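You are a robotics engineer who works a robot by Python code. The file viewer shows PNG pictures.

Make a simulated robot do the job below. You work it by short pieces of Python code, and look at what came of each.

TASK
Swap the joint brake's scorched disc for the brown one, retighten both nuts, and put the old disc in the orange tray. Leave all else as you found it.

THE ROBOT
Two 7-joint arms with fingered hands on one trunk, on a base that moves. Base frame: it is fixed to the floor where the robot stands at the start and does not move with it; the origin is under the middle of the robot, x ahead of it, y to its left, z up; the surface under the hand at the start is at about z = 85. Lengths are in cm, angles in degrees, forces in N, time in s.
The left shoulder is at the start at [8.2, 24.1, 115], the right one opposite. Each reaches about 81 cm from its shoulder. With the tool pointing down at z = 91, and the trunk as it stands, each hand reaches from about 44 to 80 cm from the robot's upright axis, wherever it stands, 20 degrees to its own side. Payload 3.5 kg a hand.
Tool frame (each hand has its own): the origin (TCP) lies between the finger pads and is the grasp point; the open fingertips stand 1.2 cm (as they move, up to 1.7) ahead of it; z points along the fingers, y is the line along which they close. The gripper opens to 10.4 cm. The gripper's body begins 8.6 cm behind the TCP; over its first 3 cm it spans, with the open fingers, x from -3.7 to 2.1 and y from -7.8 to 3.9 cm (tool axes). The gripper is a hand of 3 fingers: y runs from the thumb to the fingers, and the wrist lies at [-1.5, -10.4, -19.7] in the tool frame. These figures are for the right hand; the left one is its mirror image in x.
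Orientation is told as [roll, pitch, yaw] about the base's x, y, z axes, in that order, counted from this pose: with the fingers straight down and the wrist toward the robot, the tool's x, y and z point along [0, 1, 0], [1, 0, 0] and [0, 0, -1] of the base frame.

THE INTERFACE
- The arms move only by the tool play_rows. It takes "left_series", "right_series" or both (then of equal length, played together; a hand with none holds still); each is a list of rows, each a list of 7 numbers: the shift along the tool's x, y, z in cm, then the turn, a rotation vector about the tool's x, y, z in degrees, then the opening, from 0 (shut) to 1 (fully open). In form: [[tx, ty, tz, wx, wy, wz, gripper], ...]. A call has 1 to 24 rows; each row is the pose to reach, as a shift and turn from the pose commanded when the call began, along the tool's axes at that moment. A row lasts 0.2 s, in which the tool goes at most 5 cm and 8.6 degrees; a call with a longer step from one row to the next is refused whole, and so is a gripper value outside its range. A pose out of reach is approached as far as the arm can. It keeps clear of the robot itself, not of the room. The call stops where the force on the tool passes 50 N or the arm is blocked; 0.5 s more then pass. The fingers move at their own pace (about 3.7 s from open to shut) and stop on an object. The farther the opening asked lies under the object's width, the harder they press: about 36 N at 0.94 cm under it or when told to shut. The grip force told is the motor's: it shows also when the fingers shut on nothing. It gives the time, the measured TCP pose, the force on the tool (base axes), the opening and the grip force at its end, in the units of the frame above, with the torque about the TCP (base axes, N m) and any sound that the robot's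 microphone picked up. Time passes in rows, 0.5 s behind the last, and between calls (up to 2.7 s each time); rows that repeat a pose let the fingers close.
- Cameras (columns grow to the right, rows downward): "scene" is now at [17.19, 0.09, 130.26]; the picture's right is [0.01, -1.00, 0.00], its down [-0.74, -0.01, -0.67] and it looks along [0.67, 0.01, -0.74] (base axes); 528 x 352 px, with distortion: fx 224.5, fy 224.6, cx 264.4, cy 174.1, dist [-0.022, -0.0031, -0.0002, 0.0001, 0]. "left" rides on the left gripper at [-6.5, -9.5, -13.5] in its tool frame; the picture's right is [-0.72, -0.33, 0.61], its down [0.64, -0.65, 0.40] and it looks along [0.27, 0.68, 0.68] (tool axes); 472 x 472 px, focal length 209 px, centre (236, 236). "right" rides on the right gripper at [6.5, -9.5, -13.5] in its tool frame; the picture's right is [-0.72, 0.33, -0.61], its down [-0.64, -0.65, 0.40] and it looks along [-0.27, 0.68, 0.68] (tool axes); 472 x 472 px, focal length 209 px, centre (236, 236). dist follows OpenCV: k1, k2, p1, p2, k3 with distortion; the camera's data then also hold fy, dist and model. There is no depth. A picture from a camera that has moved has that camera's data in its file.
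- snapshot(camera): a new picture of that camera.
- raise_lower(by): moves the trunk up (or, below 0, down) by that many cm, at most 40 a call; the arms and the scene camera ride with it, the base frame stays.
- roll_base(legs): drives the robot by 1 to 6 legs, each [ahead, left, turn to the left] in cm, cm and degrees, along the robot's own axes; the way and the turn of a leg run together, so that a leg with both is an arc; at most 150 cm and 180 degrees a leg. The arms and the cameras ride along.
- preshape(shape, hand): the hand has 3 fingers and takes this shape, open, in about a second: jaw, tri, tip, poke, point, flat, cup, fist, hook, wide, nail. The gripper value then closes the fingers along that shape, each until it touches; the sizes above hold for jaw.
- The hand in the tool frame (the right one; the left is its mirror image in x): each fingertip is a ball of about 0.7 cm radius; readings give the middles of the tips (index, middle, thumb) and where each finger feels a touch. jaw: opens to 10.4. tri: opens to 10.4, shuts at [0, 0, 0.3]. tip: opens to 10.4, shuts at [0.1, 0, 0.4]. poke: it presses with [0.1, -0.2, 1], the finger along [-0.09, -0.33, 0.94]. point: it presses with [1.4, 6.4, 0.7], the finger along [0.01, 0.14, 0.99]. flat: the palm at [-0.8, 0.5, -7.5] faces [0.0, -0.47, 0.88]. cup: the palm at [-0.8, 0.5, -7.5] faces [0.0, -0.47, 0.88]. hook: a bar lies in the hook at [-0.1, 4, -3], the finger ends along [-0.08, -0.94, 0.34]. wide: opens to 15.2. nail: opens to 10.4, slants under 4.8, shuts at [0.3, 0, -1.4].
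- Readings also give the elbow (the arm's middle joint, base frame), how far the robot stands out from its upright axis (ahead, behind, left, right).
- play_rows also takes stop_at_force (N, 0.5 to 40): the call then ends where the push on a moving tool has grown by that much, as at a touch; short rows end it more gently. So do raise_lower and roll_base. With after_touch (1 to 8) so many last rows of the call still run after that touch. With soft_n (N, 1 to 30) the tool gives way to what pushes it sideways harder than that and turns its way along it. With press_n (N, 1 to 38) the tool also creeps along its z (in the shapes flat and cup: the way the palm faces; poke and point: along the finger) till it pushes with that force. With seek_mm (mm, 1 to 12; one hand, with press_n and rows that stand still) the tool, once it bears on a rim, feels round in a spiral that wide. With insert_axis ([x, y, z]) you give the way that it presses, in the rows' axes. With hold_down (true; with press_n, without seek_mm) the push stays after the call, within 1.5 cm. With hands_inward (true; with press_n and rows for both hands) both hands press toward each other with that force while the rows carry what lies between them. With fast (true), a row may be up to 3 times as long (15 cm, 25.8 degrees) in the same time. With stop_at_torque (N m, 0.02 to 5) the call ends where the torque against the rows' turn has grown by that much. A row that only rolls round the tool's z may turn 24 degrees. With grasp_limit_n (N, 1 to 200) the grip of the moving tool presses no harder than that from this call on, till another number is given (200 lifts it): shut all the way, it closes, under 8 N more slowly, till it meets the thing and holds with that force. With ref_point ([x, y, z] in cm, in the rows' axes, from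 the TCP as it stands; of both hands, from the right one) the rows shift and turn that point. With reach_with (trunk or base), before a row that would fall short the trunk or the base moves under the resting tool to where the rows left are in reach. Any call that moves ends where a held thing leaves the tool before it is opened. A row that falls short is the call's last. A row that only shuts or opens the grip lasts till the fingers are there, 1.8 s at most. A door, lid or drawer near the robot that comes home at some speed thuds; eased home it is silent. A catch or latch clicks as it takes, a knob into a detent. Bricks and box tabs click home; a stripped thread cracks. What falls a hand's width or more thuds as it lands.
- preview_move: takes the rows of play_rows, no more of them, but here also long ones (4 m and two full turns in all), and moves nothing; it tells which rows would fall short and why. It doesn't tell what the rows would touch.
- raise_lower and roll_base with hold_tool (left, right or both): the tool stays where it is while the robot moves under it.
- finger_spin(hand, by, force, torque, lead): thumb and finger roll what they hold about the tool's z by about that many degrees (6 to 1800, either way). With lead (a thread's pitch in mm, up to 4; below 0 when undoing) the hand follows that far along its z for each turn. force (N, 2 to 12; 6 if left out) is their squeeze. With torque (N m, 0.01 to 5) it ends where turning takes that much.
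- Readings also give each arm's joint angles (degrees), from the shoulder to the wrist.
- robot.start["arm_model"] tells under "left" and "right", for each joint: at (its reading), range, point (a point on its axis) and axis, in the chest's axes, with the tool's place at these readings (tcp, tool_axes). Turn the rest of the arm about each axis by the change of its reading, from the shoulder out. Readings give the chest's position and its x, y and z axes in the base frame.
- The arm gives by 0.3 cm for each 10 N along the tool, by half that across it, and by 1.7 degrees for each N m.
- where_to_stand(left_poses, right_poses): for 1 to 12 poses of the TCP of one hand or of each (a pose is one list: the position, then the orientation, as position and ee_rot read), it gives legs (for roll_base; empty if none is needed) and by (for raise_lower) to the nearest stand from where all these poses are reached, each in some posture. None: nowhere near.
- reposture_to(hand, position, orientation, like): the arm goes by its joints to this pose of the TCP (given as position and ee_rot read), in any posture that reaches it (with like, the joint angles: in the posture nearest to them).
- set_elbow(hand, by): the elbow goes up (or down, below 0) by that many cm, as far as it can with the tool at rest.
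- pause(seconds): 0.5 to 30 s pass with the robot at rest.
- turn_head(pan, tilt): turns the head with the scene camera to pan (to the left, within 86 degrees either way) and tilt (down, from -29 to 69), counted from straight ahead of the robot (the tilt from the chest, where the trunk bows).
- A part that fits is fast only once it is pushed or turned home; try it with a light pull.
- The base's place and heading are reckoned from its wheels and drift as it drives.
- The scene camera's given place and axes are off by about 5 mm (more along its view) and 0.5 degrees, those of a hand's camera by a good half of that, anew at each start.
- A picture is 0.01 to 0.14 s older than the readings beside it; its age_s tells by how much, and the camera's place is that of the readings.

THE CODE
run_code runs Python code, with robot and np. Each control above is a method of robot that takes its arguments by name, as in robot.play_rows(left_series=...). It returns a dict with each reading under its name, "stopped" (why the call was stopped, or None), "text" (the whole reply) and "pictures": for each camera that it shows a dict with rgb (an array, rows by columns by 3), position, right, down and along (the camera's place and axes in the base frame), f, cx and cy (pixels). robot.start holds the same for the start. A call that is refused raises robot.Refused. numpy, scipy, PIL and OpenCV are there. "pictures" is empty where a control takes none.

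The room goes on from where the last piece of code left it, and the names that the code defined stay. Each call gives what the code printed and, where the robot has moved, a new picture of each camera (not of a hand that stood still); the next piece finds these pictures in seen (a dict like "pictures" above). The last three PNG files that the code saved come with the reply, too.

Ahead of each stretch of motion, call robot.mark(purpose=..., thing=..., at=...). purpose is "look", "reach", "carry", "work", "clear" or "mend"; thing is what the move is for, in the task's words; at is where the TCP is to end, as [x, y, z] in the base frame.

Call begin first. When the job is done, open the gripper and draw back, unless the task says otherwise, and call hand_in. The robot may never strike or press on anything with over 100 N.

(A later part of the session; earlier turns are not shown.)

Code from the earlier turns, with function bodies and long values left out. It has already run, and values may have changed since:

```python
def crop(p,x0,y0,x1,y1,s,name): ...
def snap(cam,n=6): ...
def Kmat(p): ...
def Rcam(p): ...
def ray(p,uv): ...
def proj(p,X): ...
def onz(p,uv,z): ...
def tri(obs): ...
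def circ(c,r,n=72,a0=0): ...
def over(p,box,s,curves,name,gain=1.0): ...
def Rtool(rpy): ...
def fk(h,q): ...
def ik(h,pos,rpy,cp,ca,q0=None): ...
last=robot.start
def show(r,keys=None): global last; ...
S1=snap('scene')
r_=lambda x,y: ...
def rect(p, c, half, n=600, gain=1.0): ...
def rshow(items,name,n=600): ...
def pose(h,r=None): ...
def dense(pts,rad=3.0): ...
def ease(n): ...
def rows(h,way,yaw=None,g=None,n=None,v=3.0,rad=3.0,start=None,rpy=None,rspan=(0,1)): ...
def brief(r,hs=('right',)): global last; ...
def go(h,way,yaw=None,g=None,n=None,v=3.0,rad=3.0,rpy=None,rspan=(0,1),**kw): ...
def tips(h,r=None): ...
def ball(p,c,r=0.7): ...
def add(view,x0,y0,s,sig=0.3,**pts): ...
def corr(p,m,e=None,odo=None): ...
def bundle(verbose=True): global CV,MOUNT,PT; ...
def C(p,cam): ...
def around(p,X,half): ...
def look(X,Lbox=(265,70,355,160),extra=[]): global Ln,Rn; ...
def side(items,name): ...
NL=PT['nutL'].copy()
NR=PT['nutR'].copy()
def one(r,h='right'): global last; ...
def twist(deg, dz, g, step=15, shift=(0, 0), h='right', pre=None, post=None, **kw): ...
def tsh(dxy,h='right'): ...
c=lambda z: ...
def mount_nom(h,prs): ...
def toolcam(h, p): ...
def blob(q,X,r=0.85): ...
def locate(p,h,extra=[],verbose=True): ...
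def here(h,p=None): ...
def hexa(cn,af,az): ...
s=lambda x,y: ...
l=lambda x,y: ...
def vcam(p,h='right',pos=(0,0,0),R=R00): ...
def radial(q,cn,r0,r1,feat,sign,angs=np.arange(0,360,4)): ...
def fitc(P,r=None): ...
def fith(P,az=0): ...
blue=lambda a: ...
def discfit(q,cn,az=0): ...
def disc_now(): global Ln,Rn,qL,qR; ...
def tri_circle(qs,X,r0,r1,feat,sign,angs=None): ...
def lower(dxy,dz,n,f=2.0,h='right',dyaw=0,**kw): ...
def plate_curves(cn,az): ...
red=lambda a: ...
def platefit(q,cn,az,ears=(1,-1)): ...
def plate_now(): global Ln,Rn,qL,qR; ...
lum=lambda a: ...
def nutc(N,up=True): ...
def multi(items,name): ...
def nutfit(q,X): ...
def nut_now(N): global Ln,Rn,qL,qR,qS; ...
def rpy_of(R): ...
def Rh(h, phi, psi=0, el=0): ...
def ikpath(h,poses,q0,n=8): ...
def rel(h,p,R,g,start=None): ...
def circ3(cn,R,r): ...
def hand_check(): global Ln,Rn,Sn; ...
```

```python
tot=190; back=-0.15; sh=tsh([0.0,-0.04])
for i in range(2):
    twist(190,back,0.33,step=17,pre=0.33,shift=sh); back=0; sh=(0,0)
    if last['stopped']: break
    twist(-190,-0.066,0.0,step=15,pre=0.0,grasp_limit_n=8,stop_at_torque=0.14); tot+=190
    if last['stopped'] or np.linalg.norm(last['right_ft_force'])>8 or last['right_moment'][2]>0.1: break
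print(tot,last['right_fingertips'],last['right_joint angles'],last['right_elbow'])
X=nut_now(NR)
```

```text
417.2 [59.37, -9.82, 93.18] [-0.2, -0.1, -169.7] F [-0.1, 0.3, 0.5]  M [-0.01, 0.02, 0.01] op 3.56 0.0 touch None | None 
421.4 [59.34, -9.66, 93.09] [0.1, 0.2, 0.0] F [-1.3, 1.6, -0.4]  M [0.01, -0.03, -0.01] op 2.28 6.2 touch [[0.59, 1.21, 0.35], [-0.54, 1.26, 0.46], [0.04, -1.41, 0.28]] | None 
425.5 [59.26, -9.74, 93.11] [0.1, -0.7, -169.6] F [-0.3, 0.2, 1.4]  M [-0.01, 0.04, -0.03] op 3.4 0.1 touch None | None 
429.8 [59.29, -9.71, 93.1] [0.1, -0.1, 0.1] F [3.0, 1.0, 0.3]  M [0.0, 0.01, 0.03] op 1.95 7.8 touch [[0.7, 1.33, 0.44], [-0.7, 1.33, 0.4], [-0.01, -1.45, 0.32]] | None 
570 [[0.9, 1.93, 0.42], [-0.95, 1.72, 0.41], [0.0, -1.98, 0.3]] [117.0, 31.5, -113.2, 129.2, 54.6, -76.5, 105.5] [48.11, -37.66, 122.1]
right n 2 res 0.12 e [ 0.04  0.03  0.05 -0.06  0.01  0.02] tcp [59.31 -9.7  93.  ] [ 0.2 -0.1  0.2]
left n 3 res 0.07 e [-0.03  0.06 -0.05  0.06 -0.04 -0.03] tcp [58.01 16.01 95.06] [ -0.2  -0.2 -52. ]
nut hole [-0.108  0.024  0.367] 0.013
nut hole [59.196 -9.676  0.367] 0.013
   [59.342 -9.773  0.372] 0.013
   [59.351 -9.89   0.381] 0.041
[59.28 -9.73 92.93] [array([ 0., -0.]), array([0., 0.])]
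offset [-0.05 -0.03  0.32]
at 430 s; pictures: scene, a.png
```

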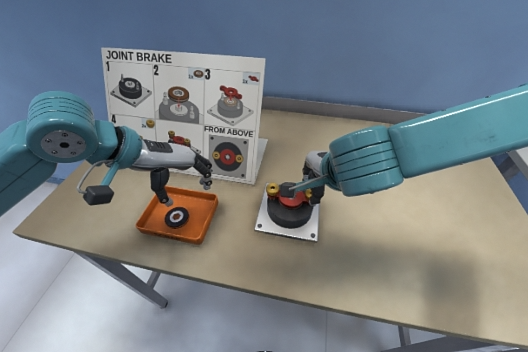

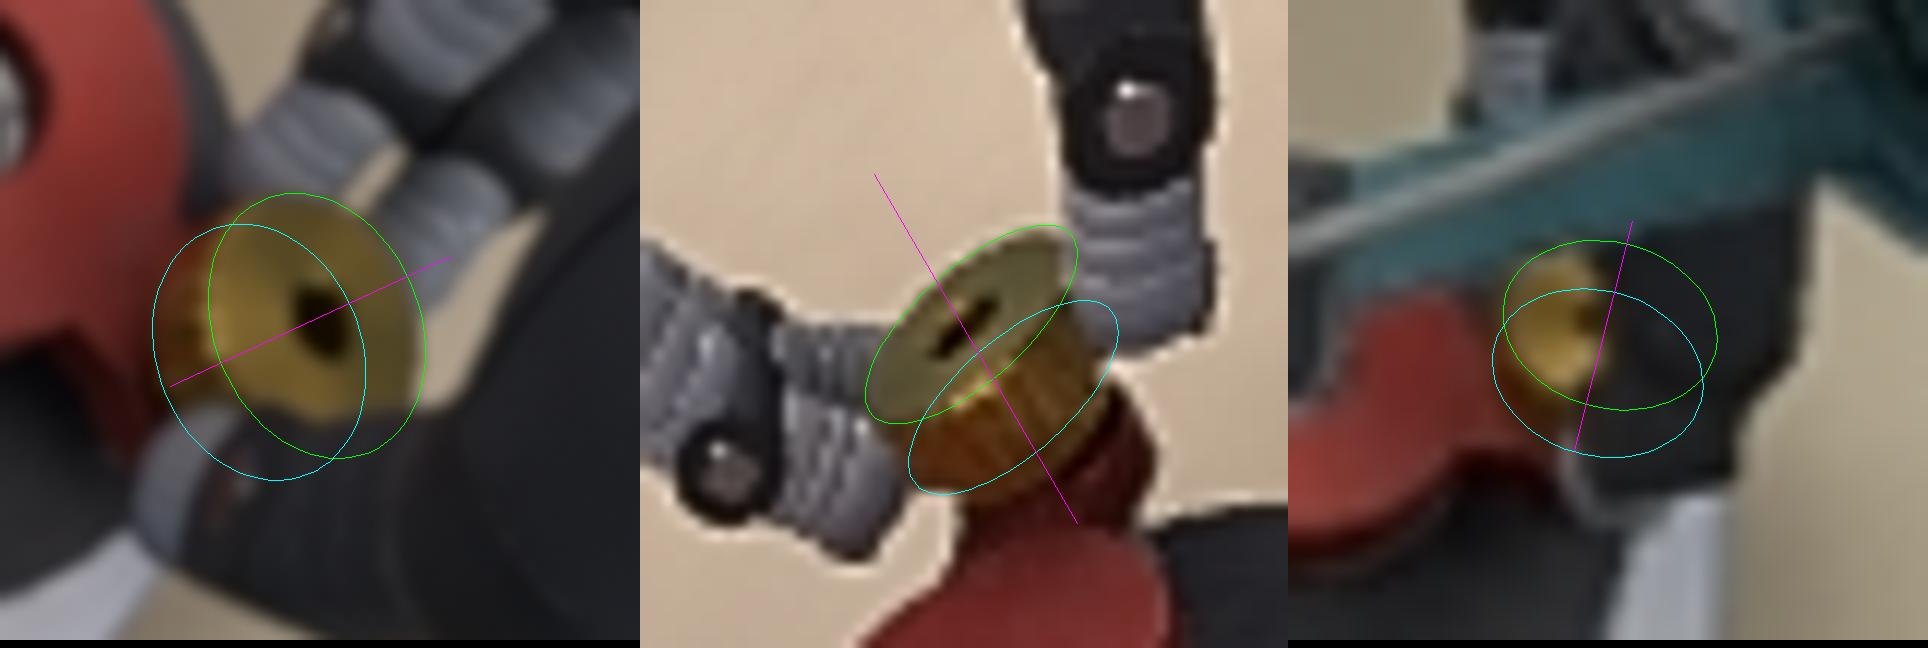

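```python
back=-0.15
for i in range(7):
    pv=robot.preview_move(right_series=[[0,0,0,0,0,-190*e,0.33] for e in ease(12)])['text']
    if not pv.startswith('every'): print(pv); break
    twist(190,back,0.33,step=17,pre=0.33); back=0
    if last['stopped']: break
    twist(-190,-0.066,0.0,step=15 if tot<1300 else 10,pre=0.0,grasp_limit_n=8 if tot<1300 else 14,stop_at_torque=0.14); tot+=190
    print(last['right_elbow'])
    if last['stopped'] or np.linalg.norm(last['right_ft_force'])>8 or last['right_moment'][2]>0.1: break
print(tot,last['right_fingertips'],last['right_joint angles'],last['right_elbow'])
X=nut_now(NR)
```

```text
433.9 [59.2, -9.84, 92.83] [0.0, -0.4, -169.7] F [0.0, 0.6, 0.5]  M [0.02, 0.01, 0.0] op 3.4 0.0 touch None | None 
438.1 [59.31, -9.63, 92.64] [0.2, 0.3, 0.1] F [-0.7, 0.9, -0.1]  M [0.0, -0.03, 0.04] op 2.2 5.5 touch [[0.62, 1.21, 0.43], [-0.57, 1.22, 0.38], [0.0, -1.37, 0.34]] | None 
[47.75, -37.77, 121.15]
442.2 [59.16, -9.75, 92.77] [-0.2, -0.1, -169.7] F [-0.2, -0.6, 0.2]  M [0.01, -0.01, 0.01] op 3.41 0.1 touch None | None 
446.5 [59.29, -9.68, 92.72] [0.5, 0.0, 0.2] F [3.4, 2.7, 0.0]  M [-0.02, -0.05, 0.01] op 2.3 8.1 touch [[0.61, 1.21, 0.36], [-0.73, 1.19, 0.47], [0.11, -1.57, 0.31]] | None 
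[48.15, -37.75, 121.57]
450.5 [59.26, -9.68, 92.68] [-0.2, -0.6, -169.7] F [0.6, -0.5, -0.5]  M [-0.03, -0.02, -0.01] op 3.47 0.0 touch None | None 
454.6 [59.3, -9.64, 92.63] [0.3, 0.0, 0.3] F [0.9, -0.1, 0.1]  M [0.03, 0.02, 0.0] op 2.33 5.5 touch [[0.62, 1.16, 0.34], [-0.63, 1.35, 0.38], [0.01, -1.49, 0.27]] | None 
[48.09, -38.15, 120.52]
458.6 [59.24, -9.66, 92.69] [-0.1, -0.4, -169.7] F [-0.1, -0.6, 0.1]  M [-0.01, 0.0, 0.01] op 3.46 0.0 touch None | None 
462.9 [59.23, -9.61, 92.51] [0.2, 0.2, 0.0] F [-0.5, 0.9, -1.1]  M [0.01, -0.03, 0.03] op 2.46 5.2 touch [[0.54, 1.31, 0.39], [-0.63, 1.32, 0.32], [-0.08, -1.5, 0.17]] | None 
[47.97, -37.63, 121.02]
467.0 [59.28, -9.79, 92.52] [-0.4, -0.5, -169.8] F [0.7, 0.1, 0.9]  M [-0.03, -0.02, -0.01] op 3.47 0.2 touch None | None 
473.5 [59.22, -9.49, 92.42] [0.5, -0.2, 6.4] F [-2.4, 0.8, -0.1]  M [0.01, 0.02, 0.15] op 2.24 14.4 touch [[0.58, 1.33, 0.34], [-0.65, 1.37, 0.27], [-0.2, -1.26, 0.29]] | stopped in row 20 (right hand): the torque grew by the amount asked; the commanded pose is now the measured one 
[47.44, -38.95, 120.89]
1520 [[0.87, 1.66, 0.51], [-0.95, 1.7, 0.29], [-0.04, -1.98, 0.32]] [114.1, 34.4, -112.0, 129.6, 51.5, -73.0, 98.7] [47.44, -38.95, 120.89]
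right n 3 res 0.58 e [ 0.07  0.03  0.03 -0.14 -0.07  0.09] tcp [59.22 -9.53 92.56] [ 0.5 -0.2  6.6]
left n 3 res 0.06 e [-0.04  0.04 -0.04  0.04 -0.05 -0.03] tcp [57.97 15.96 95.09] [ -0.2  -0.2 -52.1]
nut hole [ 0.121 -0.223  0.373] 0.019
nut hole [59.365 -9.74   0.372] 0.019
   [59.315 -9.713  0.372] 0.018
   [59.254 -9.673  0.383] 0.027
[59.29 -9.71 92.67] [array([-0.2,  0.2]), array([-0.2, -0. ])]
offset [-0.04 -0.01  0.06]
at 474 s; pictures: scene, right, a.png
```

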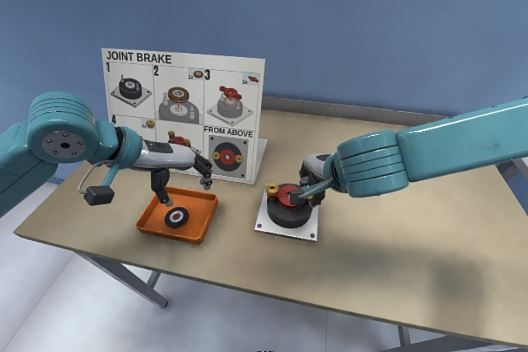

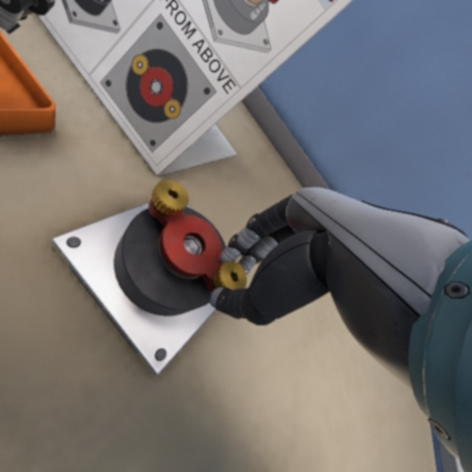

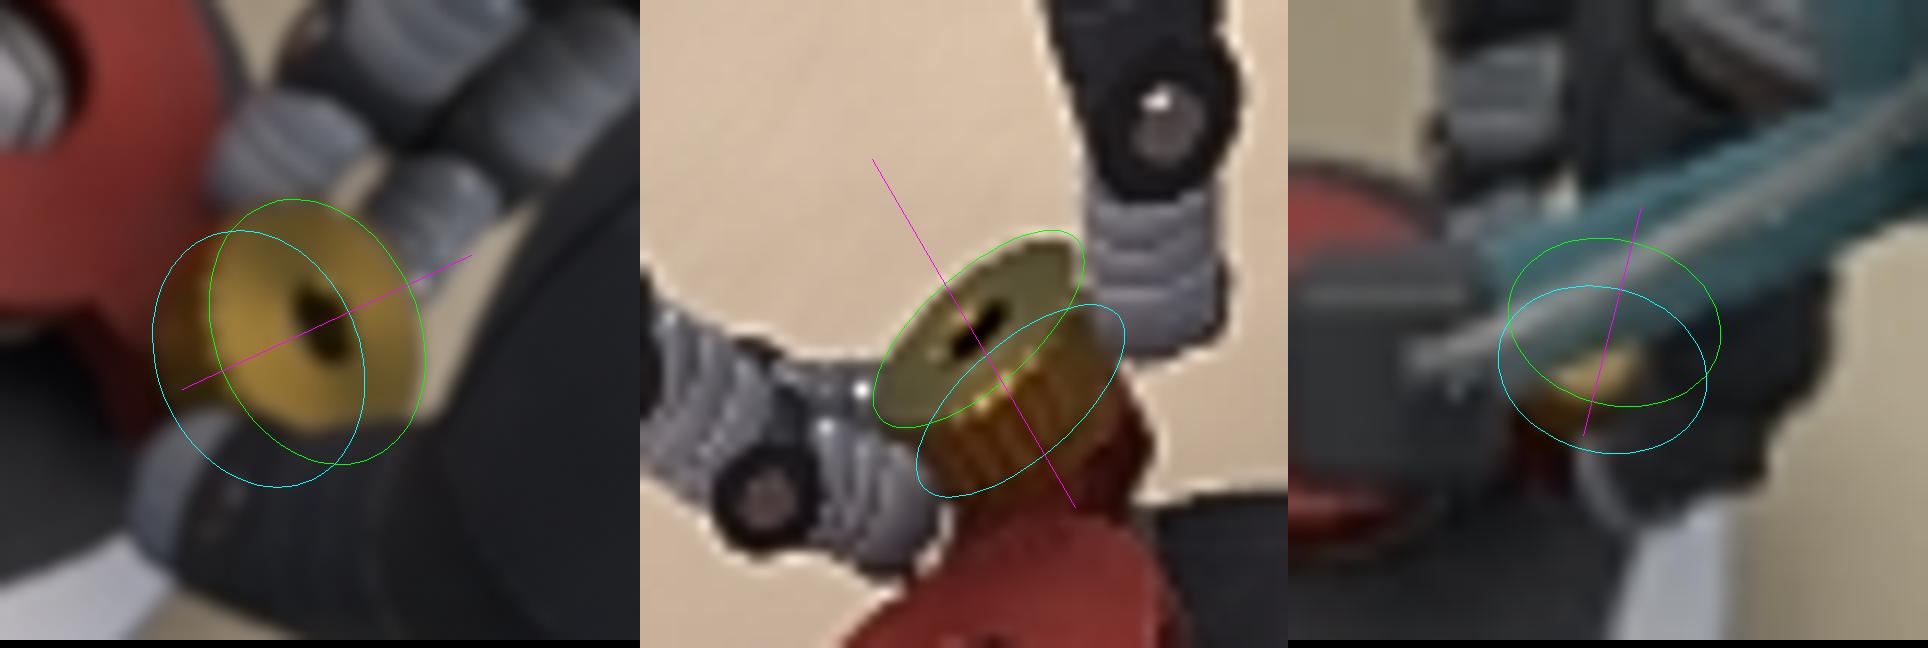

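```python
one(robot.play_rows(right_series=[[0,0,0,0,0,2.5*i,0] for i in range(1,17)],grasp_limit_n=20,stop_at_torque=0.16))
print(last['right_fingertips'])
X=nut_now(NR)
```

```text
476.6 [59.25, -9.39, 92.42] [0.9, -0.2, -10.7] F [-0.9, -0.6, 0.5]  M [-0.01, 0.02, 0.23] op 2.1 19.8 touch [[0.57, 1.24, 0.32], [-0.67, 1.48, 0.25], [-0.06, -1.26, 0.29]] | stopped in row 8 (right hand): the torque grew by the amount asked; the commanded pose is now the measured one 
[[0.86, 1.46, 0.32], [-0.85, 2.01, 0.28], [-0.05, -1.84, 0.3]]
right n 2 res 0.18 e [ 0.02 -0.09  0.06 -0.03 -0.05  0.08] tcp [59.3  -9.39 92.45] [  0.8  -0.2 -10.6]
left n 3 res 0.05 e [-0.03  0.04 -0.05  0.05 -0.04 -0.03] tcp [57.99 15.97 95.07] [ -0.2  -0.2 -52.1]
nut hole [ 0.152 -0.336  0.398] 0.013
nut hole [59.387 -9.751  0.397] 0.013
   [59.253 -9.617  0.391] 0.01
   [59.21  -9.599  0.383] 0.02
[59.23 -9.61 92.71] [array([-0.1,  0.2]), array([-0.1,  0. ])]
offset [-0.1   0.09  0.1 ]
at 477 s; pictures: scene, right, a.png
```

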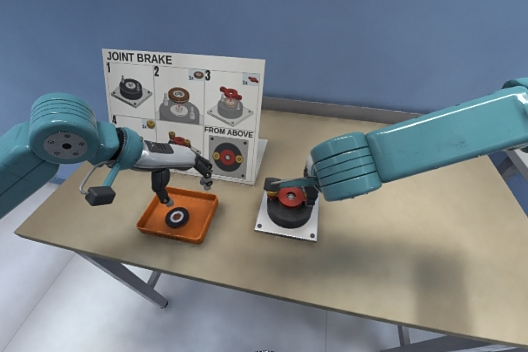

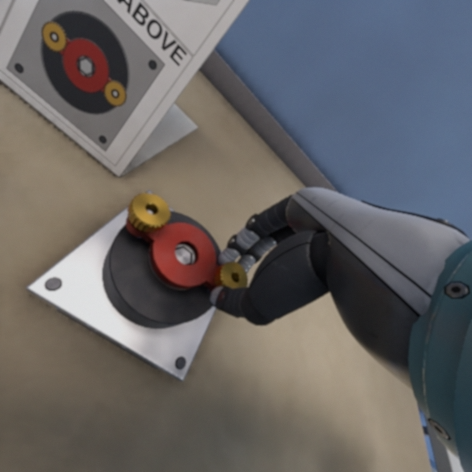

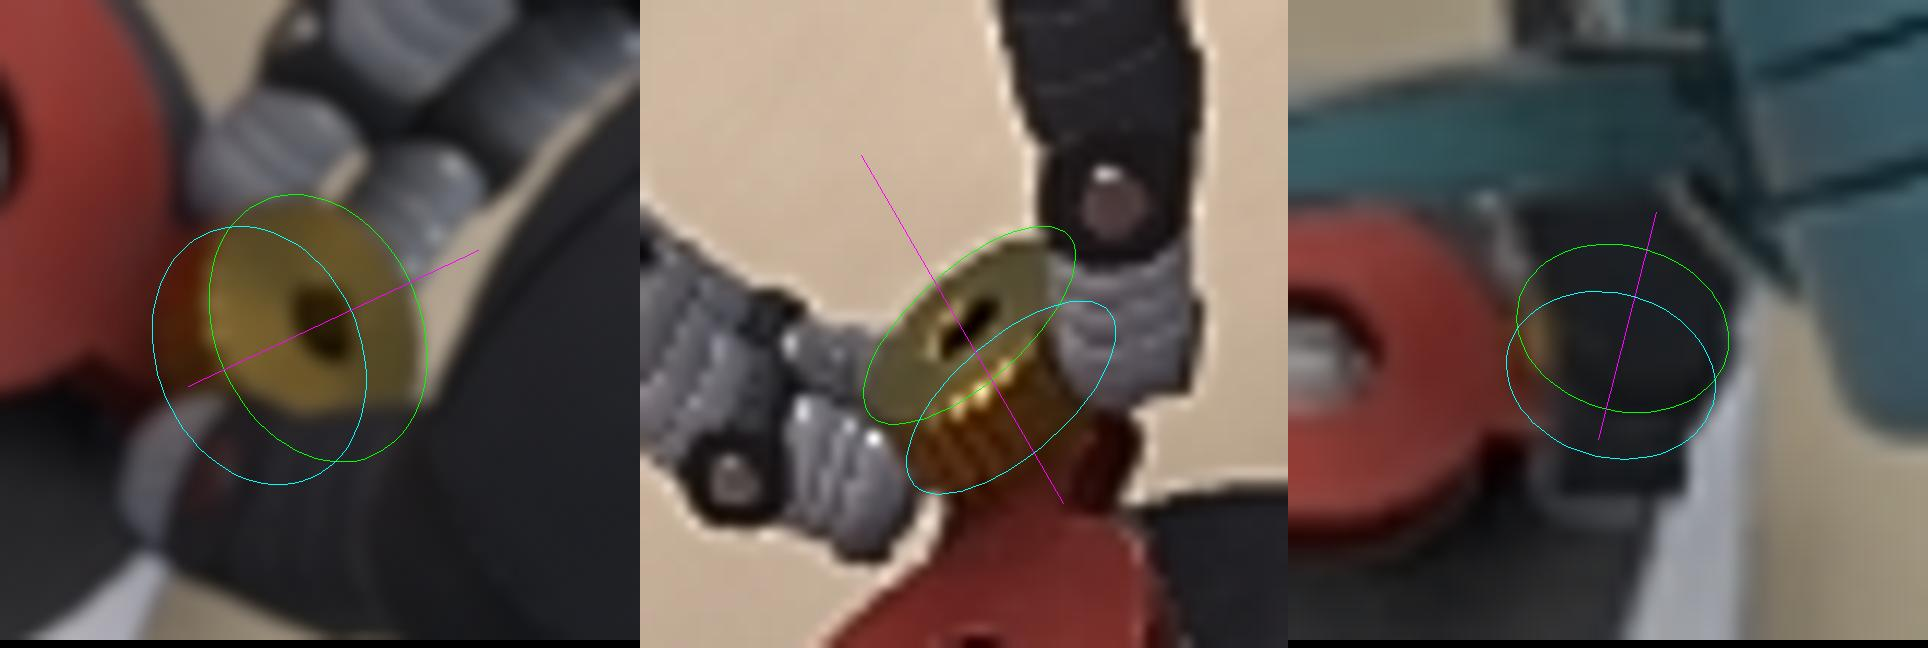

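```python
robot.mark(purpose='clear',thing='right nut',at=[58,-21,103])
one(robot.play_rows(right_series=[[0,0,0,0,0,0,0.4]]))
p,_=pose('right')
rr=rows('right',[[p[0],p[1],99],[58,-21,103]],25,1.0,n=11,rad=3,rspan=(0.15,1))
ll=rows('left',[[57,20,102]],-45,1.0,n=11)
pv=robot.preview_move(left_series=ll,right_series=rr)['text']; assert pv.startswith('every'),pv
r=one(robot.play_rows(left_series=ll,right_series=rr)); one(r,'left')
Se=snap('scene',8);Re_=snap('right',8);Le=snap('left',8)
qS=locate(Se,'scene');qR=locate(Re_,'right');qL=locate(Le,'left')
for N in (NL,NR): print('shift',(tri_circle([qR,qL,qS],N,0.05,0.8,lum,1)-N).round(2))
side([(S1,(250,175,330,245),10),(Se,(250,175,330,245),10)],'a.png')
cs=[circ(NL,1.35),circ(NR,1.35),circ(c(90.95),2.8)]
multi([(qR,c(90.5),45,9,cs),(qL,c(90.5),45,9,cs)],'b.png')
side([(S1,(100,140,280,250),5),(Se,(100,140,280,250),5)],'c.png')
```

```text
477.9 [59.25, -9.4, 92.42] [0.8, -0.1, -11.1] F [-0.7, -0.4, 0.9] [0.02, 0.3, -0.01] M [0.01, 0.0, 0.02] op 4.17 0.1 touch None | None 
480.6 [57.98, -21.04, 103.02] [0.1, -0.2, 24.8] F [0.1, 0.7, -0.4]  M [0.02, 0.0, 0.0] op 10.41 0.0 touch None | None 
480.6 [57.07, 20.12, 102.09] [0.0, -0.1, -44.9] F [0.4, 0.2, 0.0]  M [0.0, -0.01, -0.01] op 10.34 0.1 touch None | None 
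right n 3 res 0.11 e [ 0.07 -0.01  0.   -0.02 -0.06  0.01] tcp [ 58.01 -21.01 103.1 ] [-0.  -0.4 24.8]
left n 3 res 0.13 e [-0.04 -0.08  0.07 -0.13 -0.02  0.06] tcp [ 56.99  20.15 102.08] [ -0.2  -0.2 -45. ]
   [60.99  -1.448  0.358] 0.023
   [60.966 -1.448  0.372] 0.02
   [60.968 -1.447  0.401] 0.015
[60.98 -1.45 92.59] [array([-0.1,  0. ]), array([-0.1,  0. ]), array([ 0., -0.])]
shift [-0.02  0.   -0.03]
   [59.314 -9.567  0.252] 0.051
   [59.263 -9.721  0.364] 0.019
   [59.334 -9.703  0.402] 0.018
[59.24 -9.64 92.71] [array([-0. ,  0.2]), array([-0.2, -0.2]), array([-0.2,  0.1])]
shift [-0.09  0.06  0.1 ]
at 481 s; pictures: scene, right, left, a.png, b.png, c.png
```

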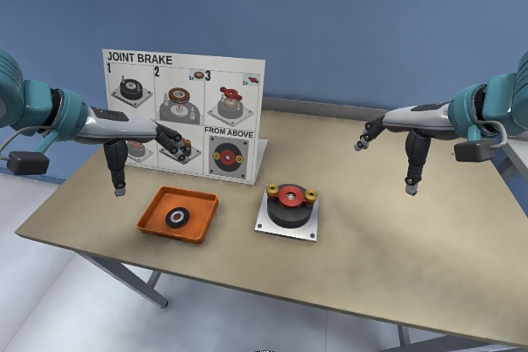

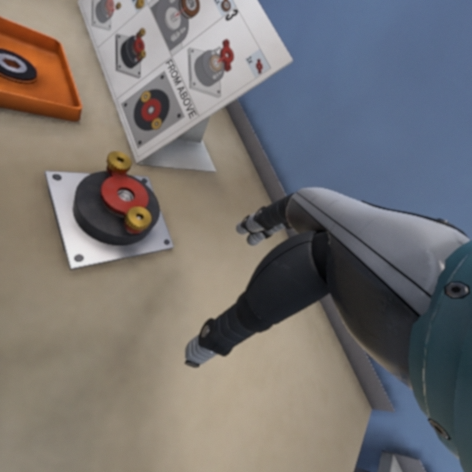

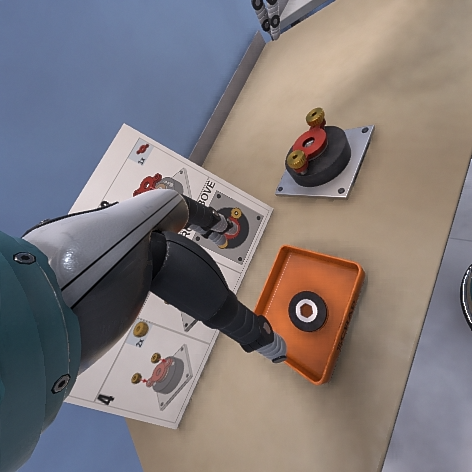

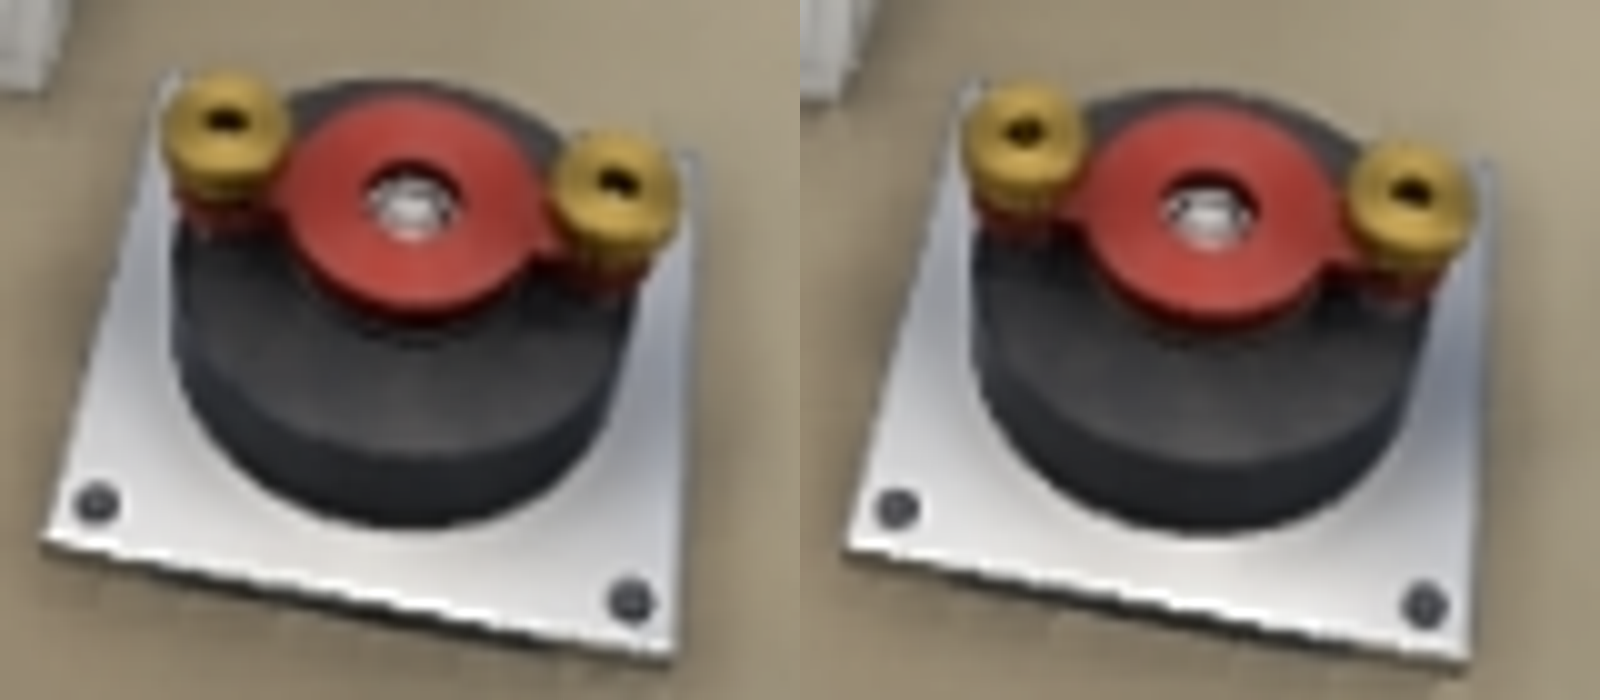

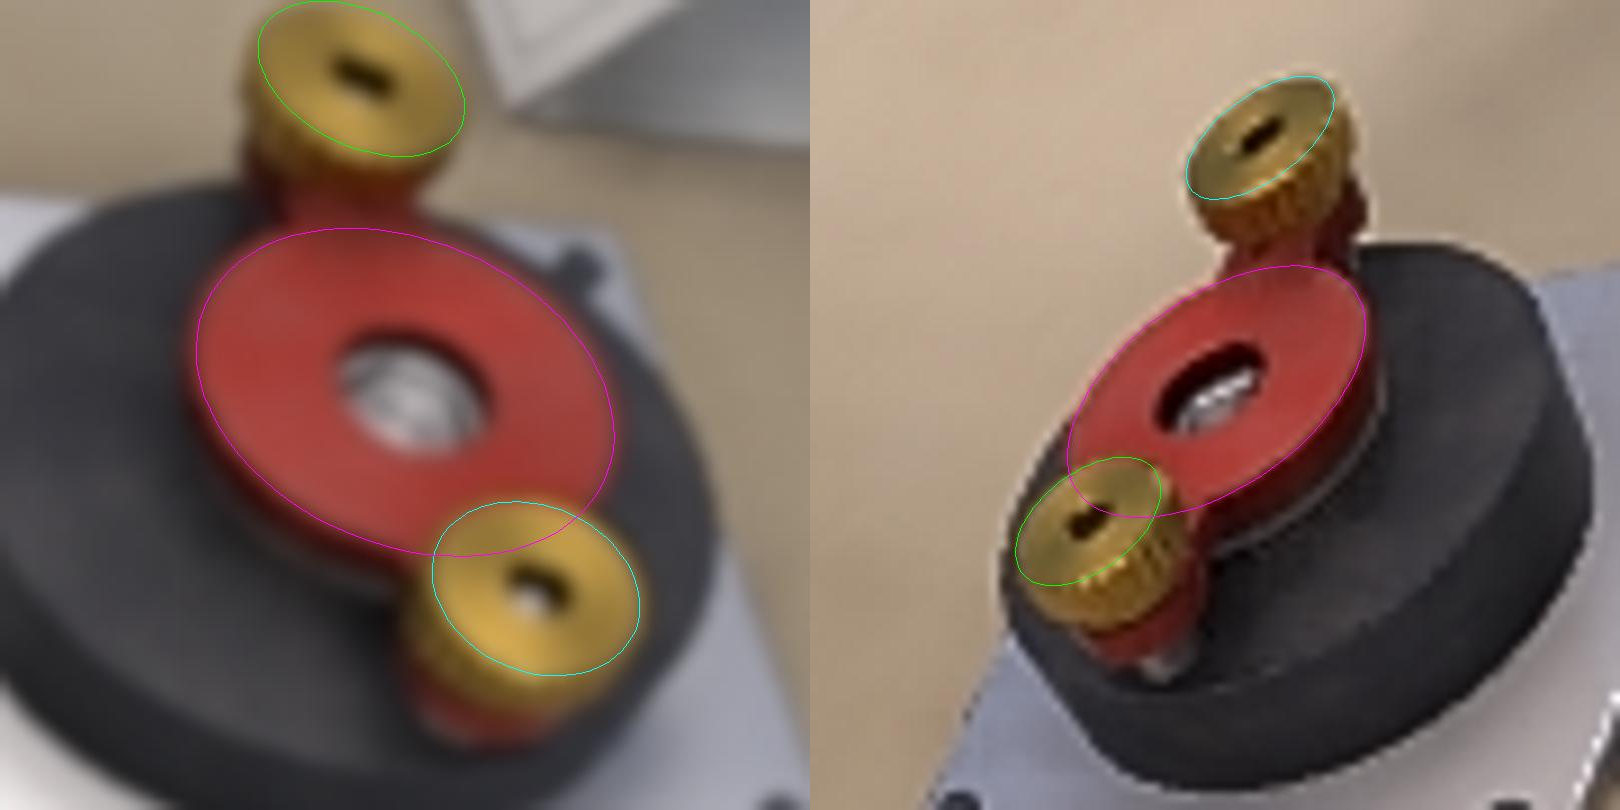

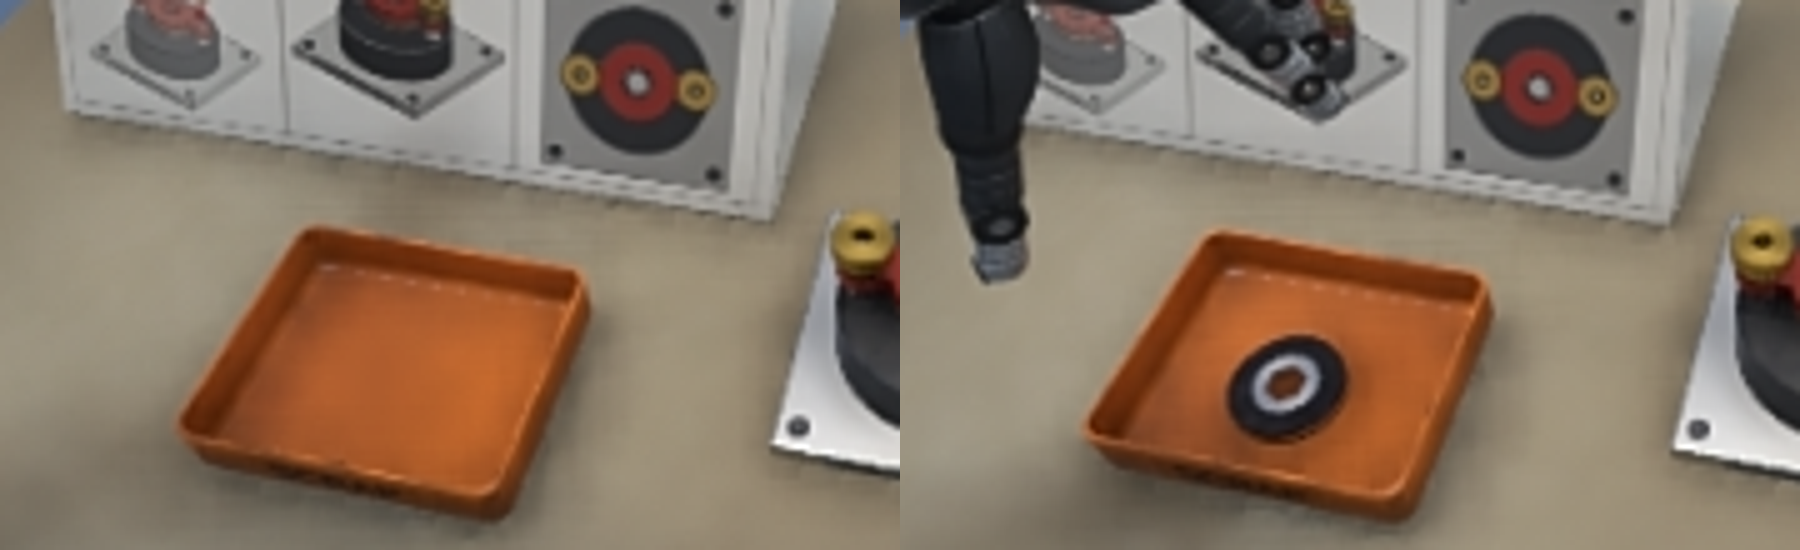

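Request:
hand_in()

```text
Handed in.
```

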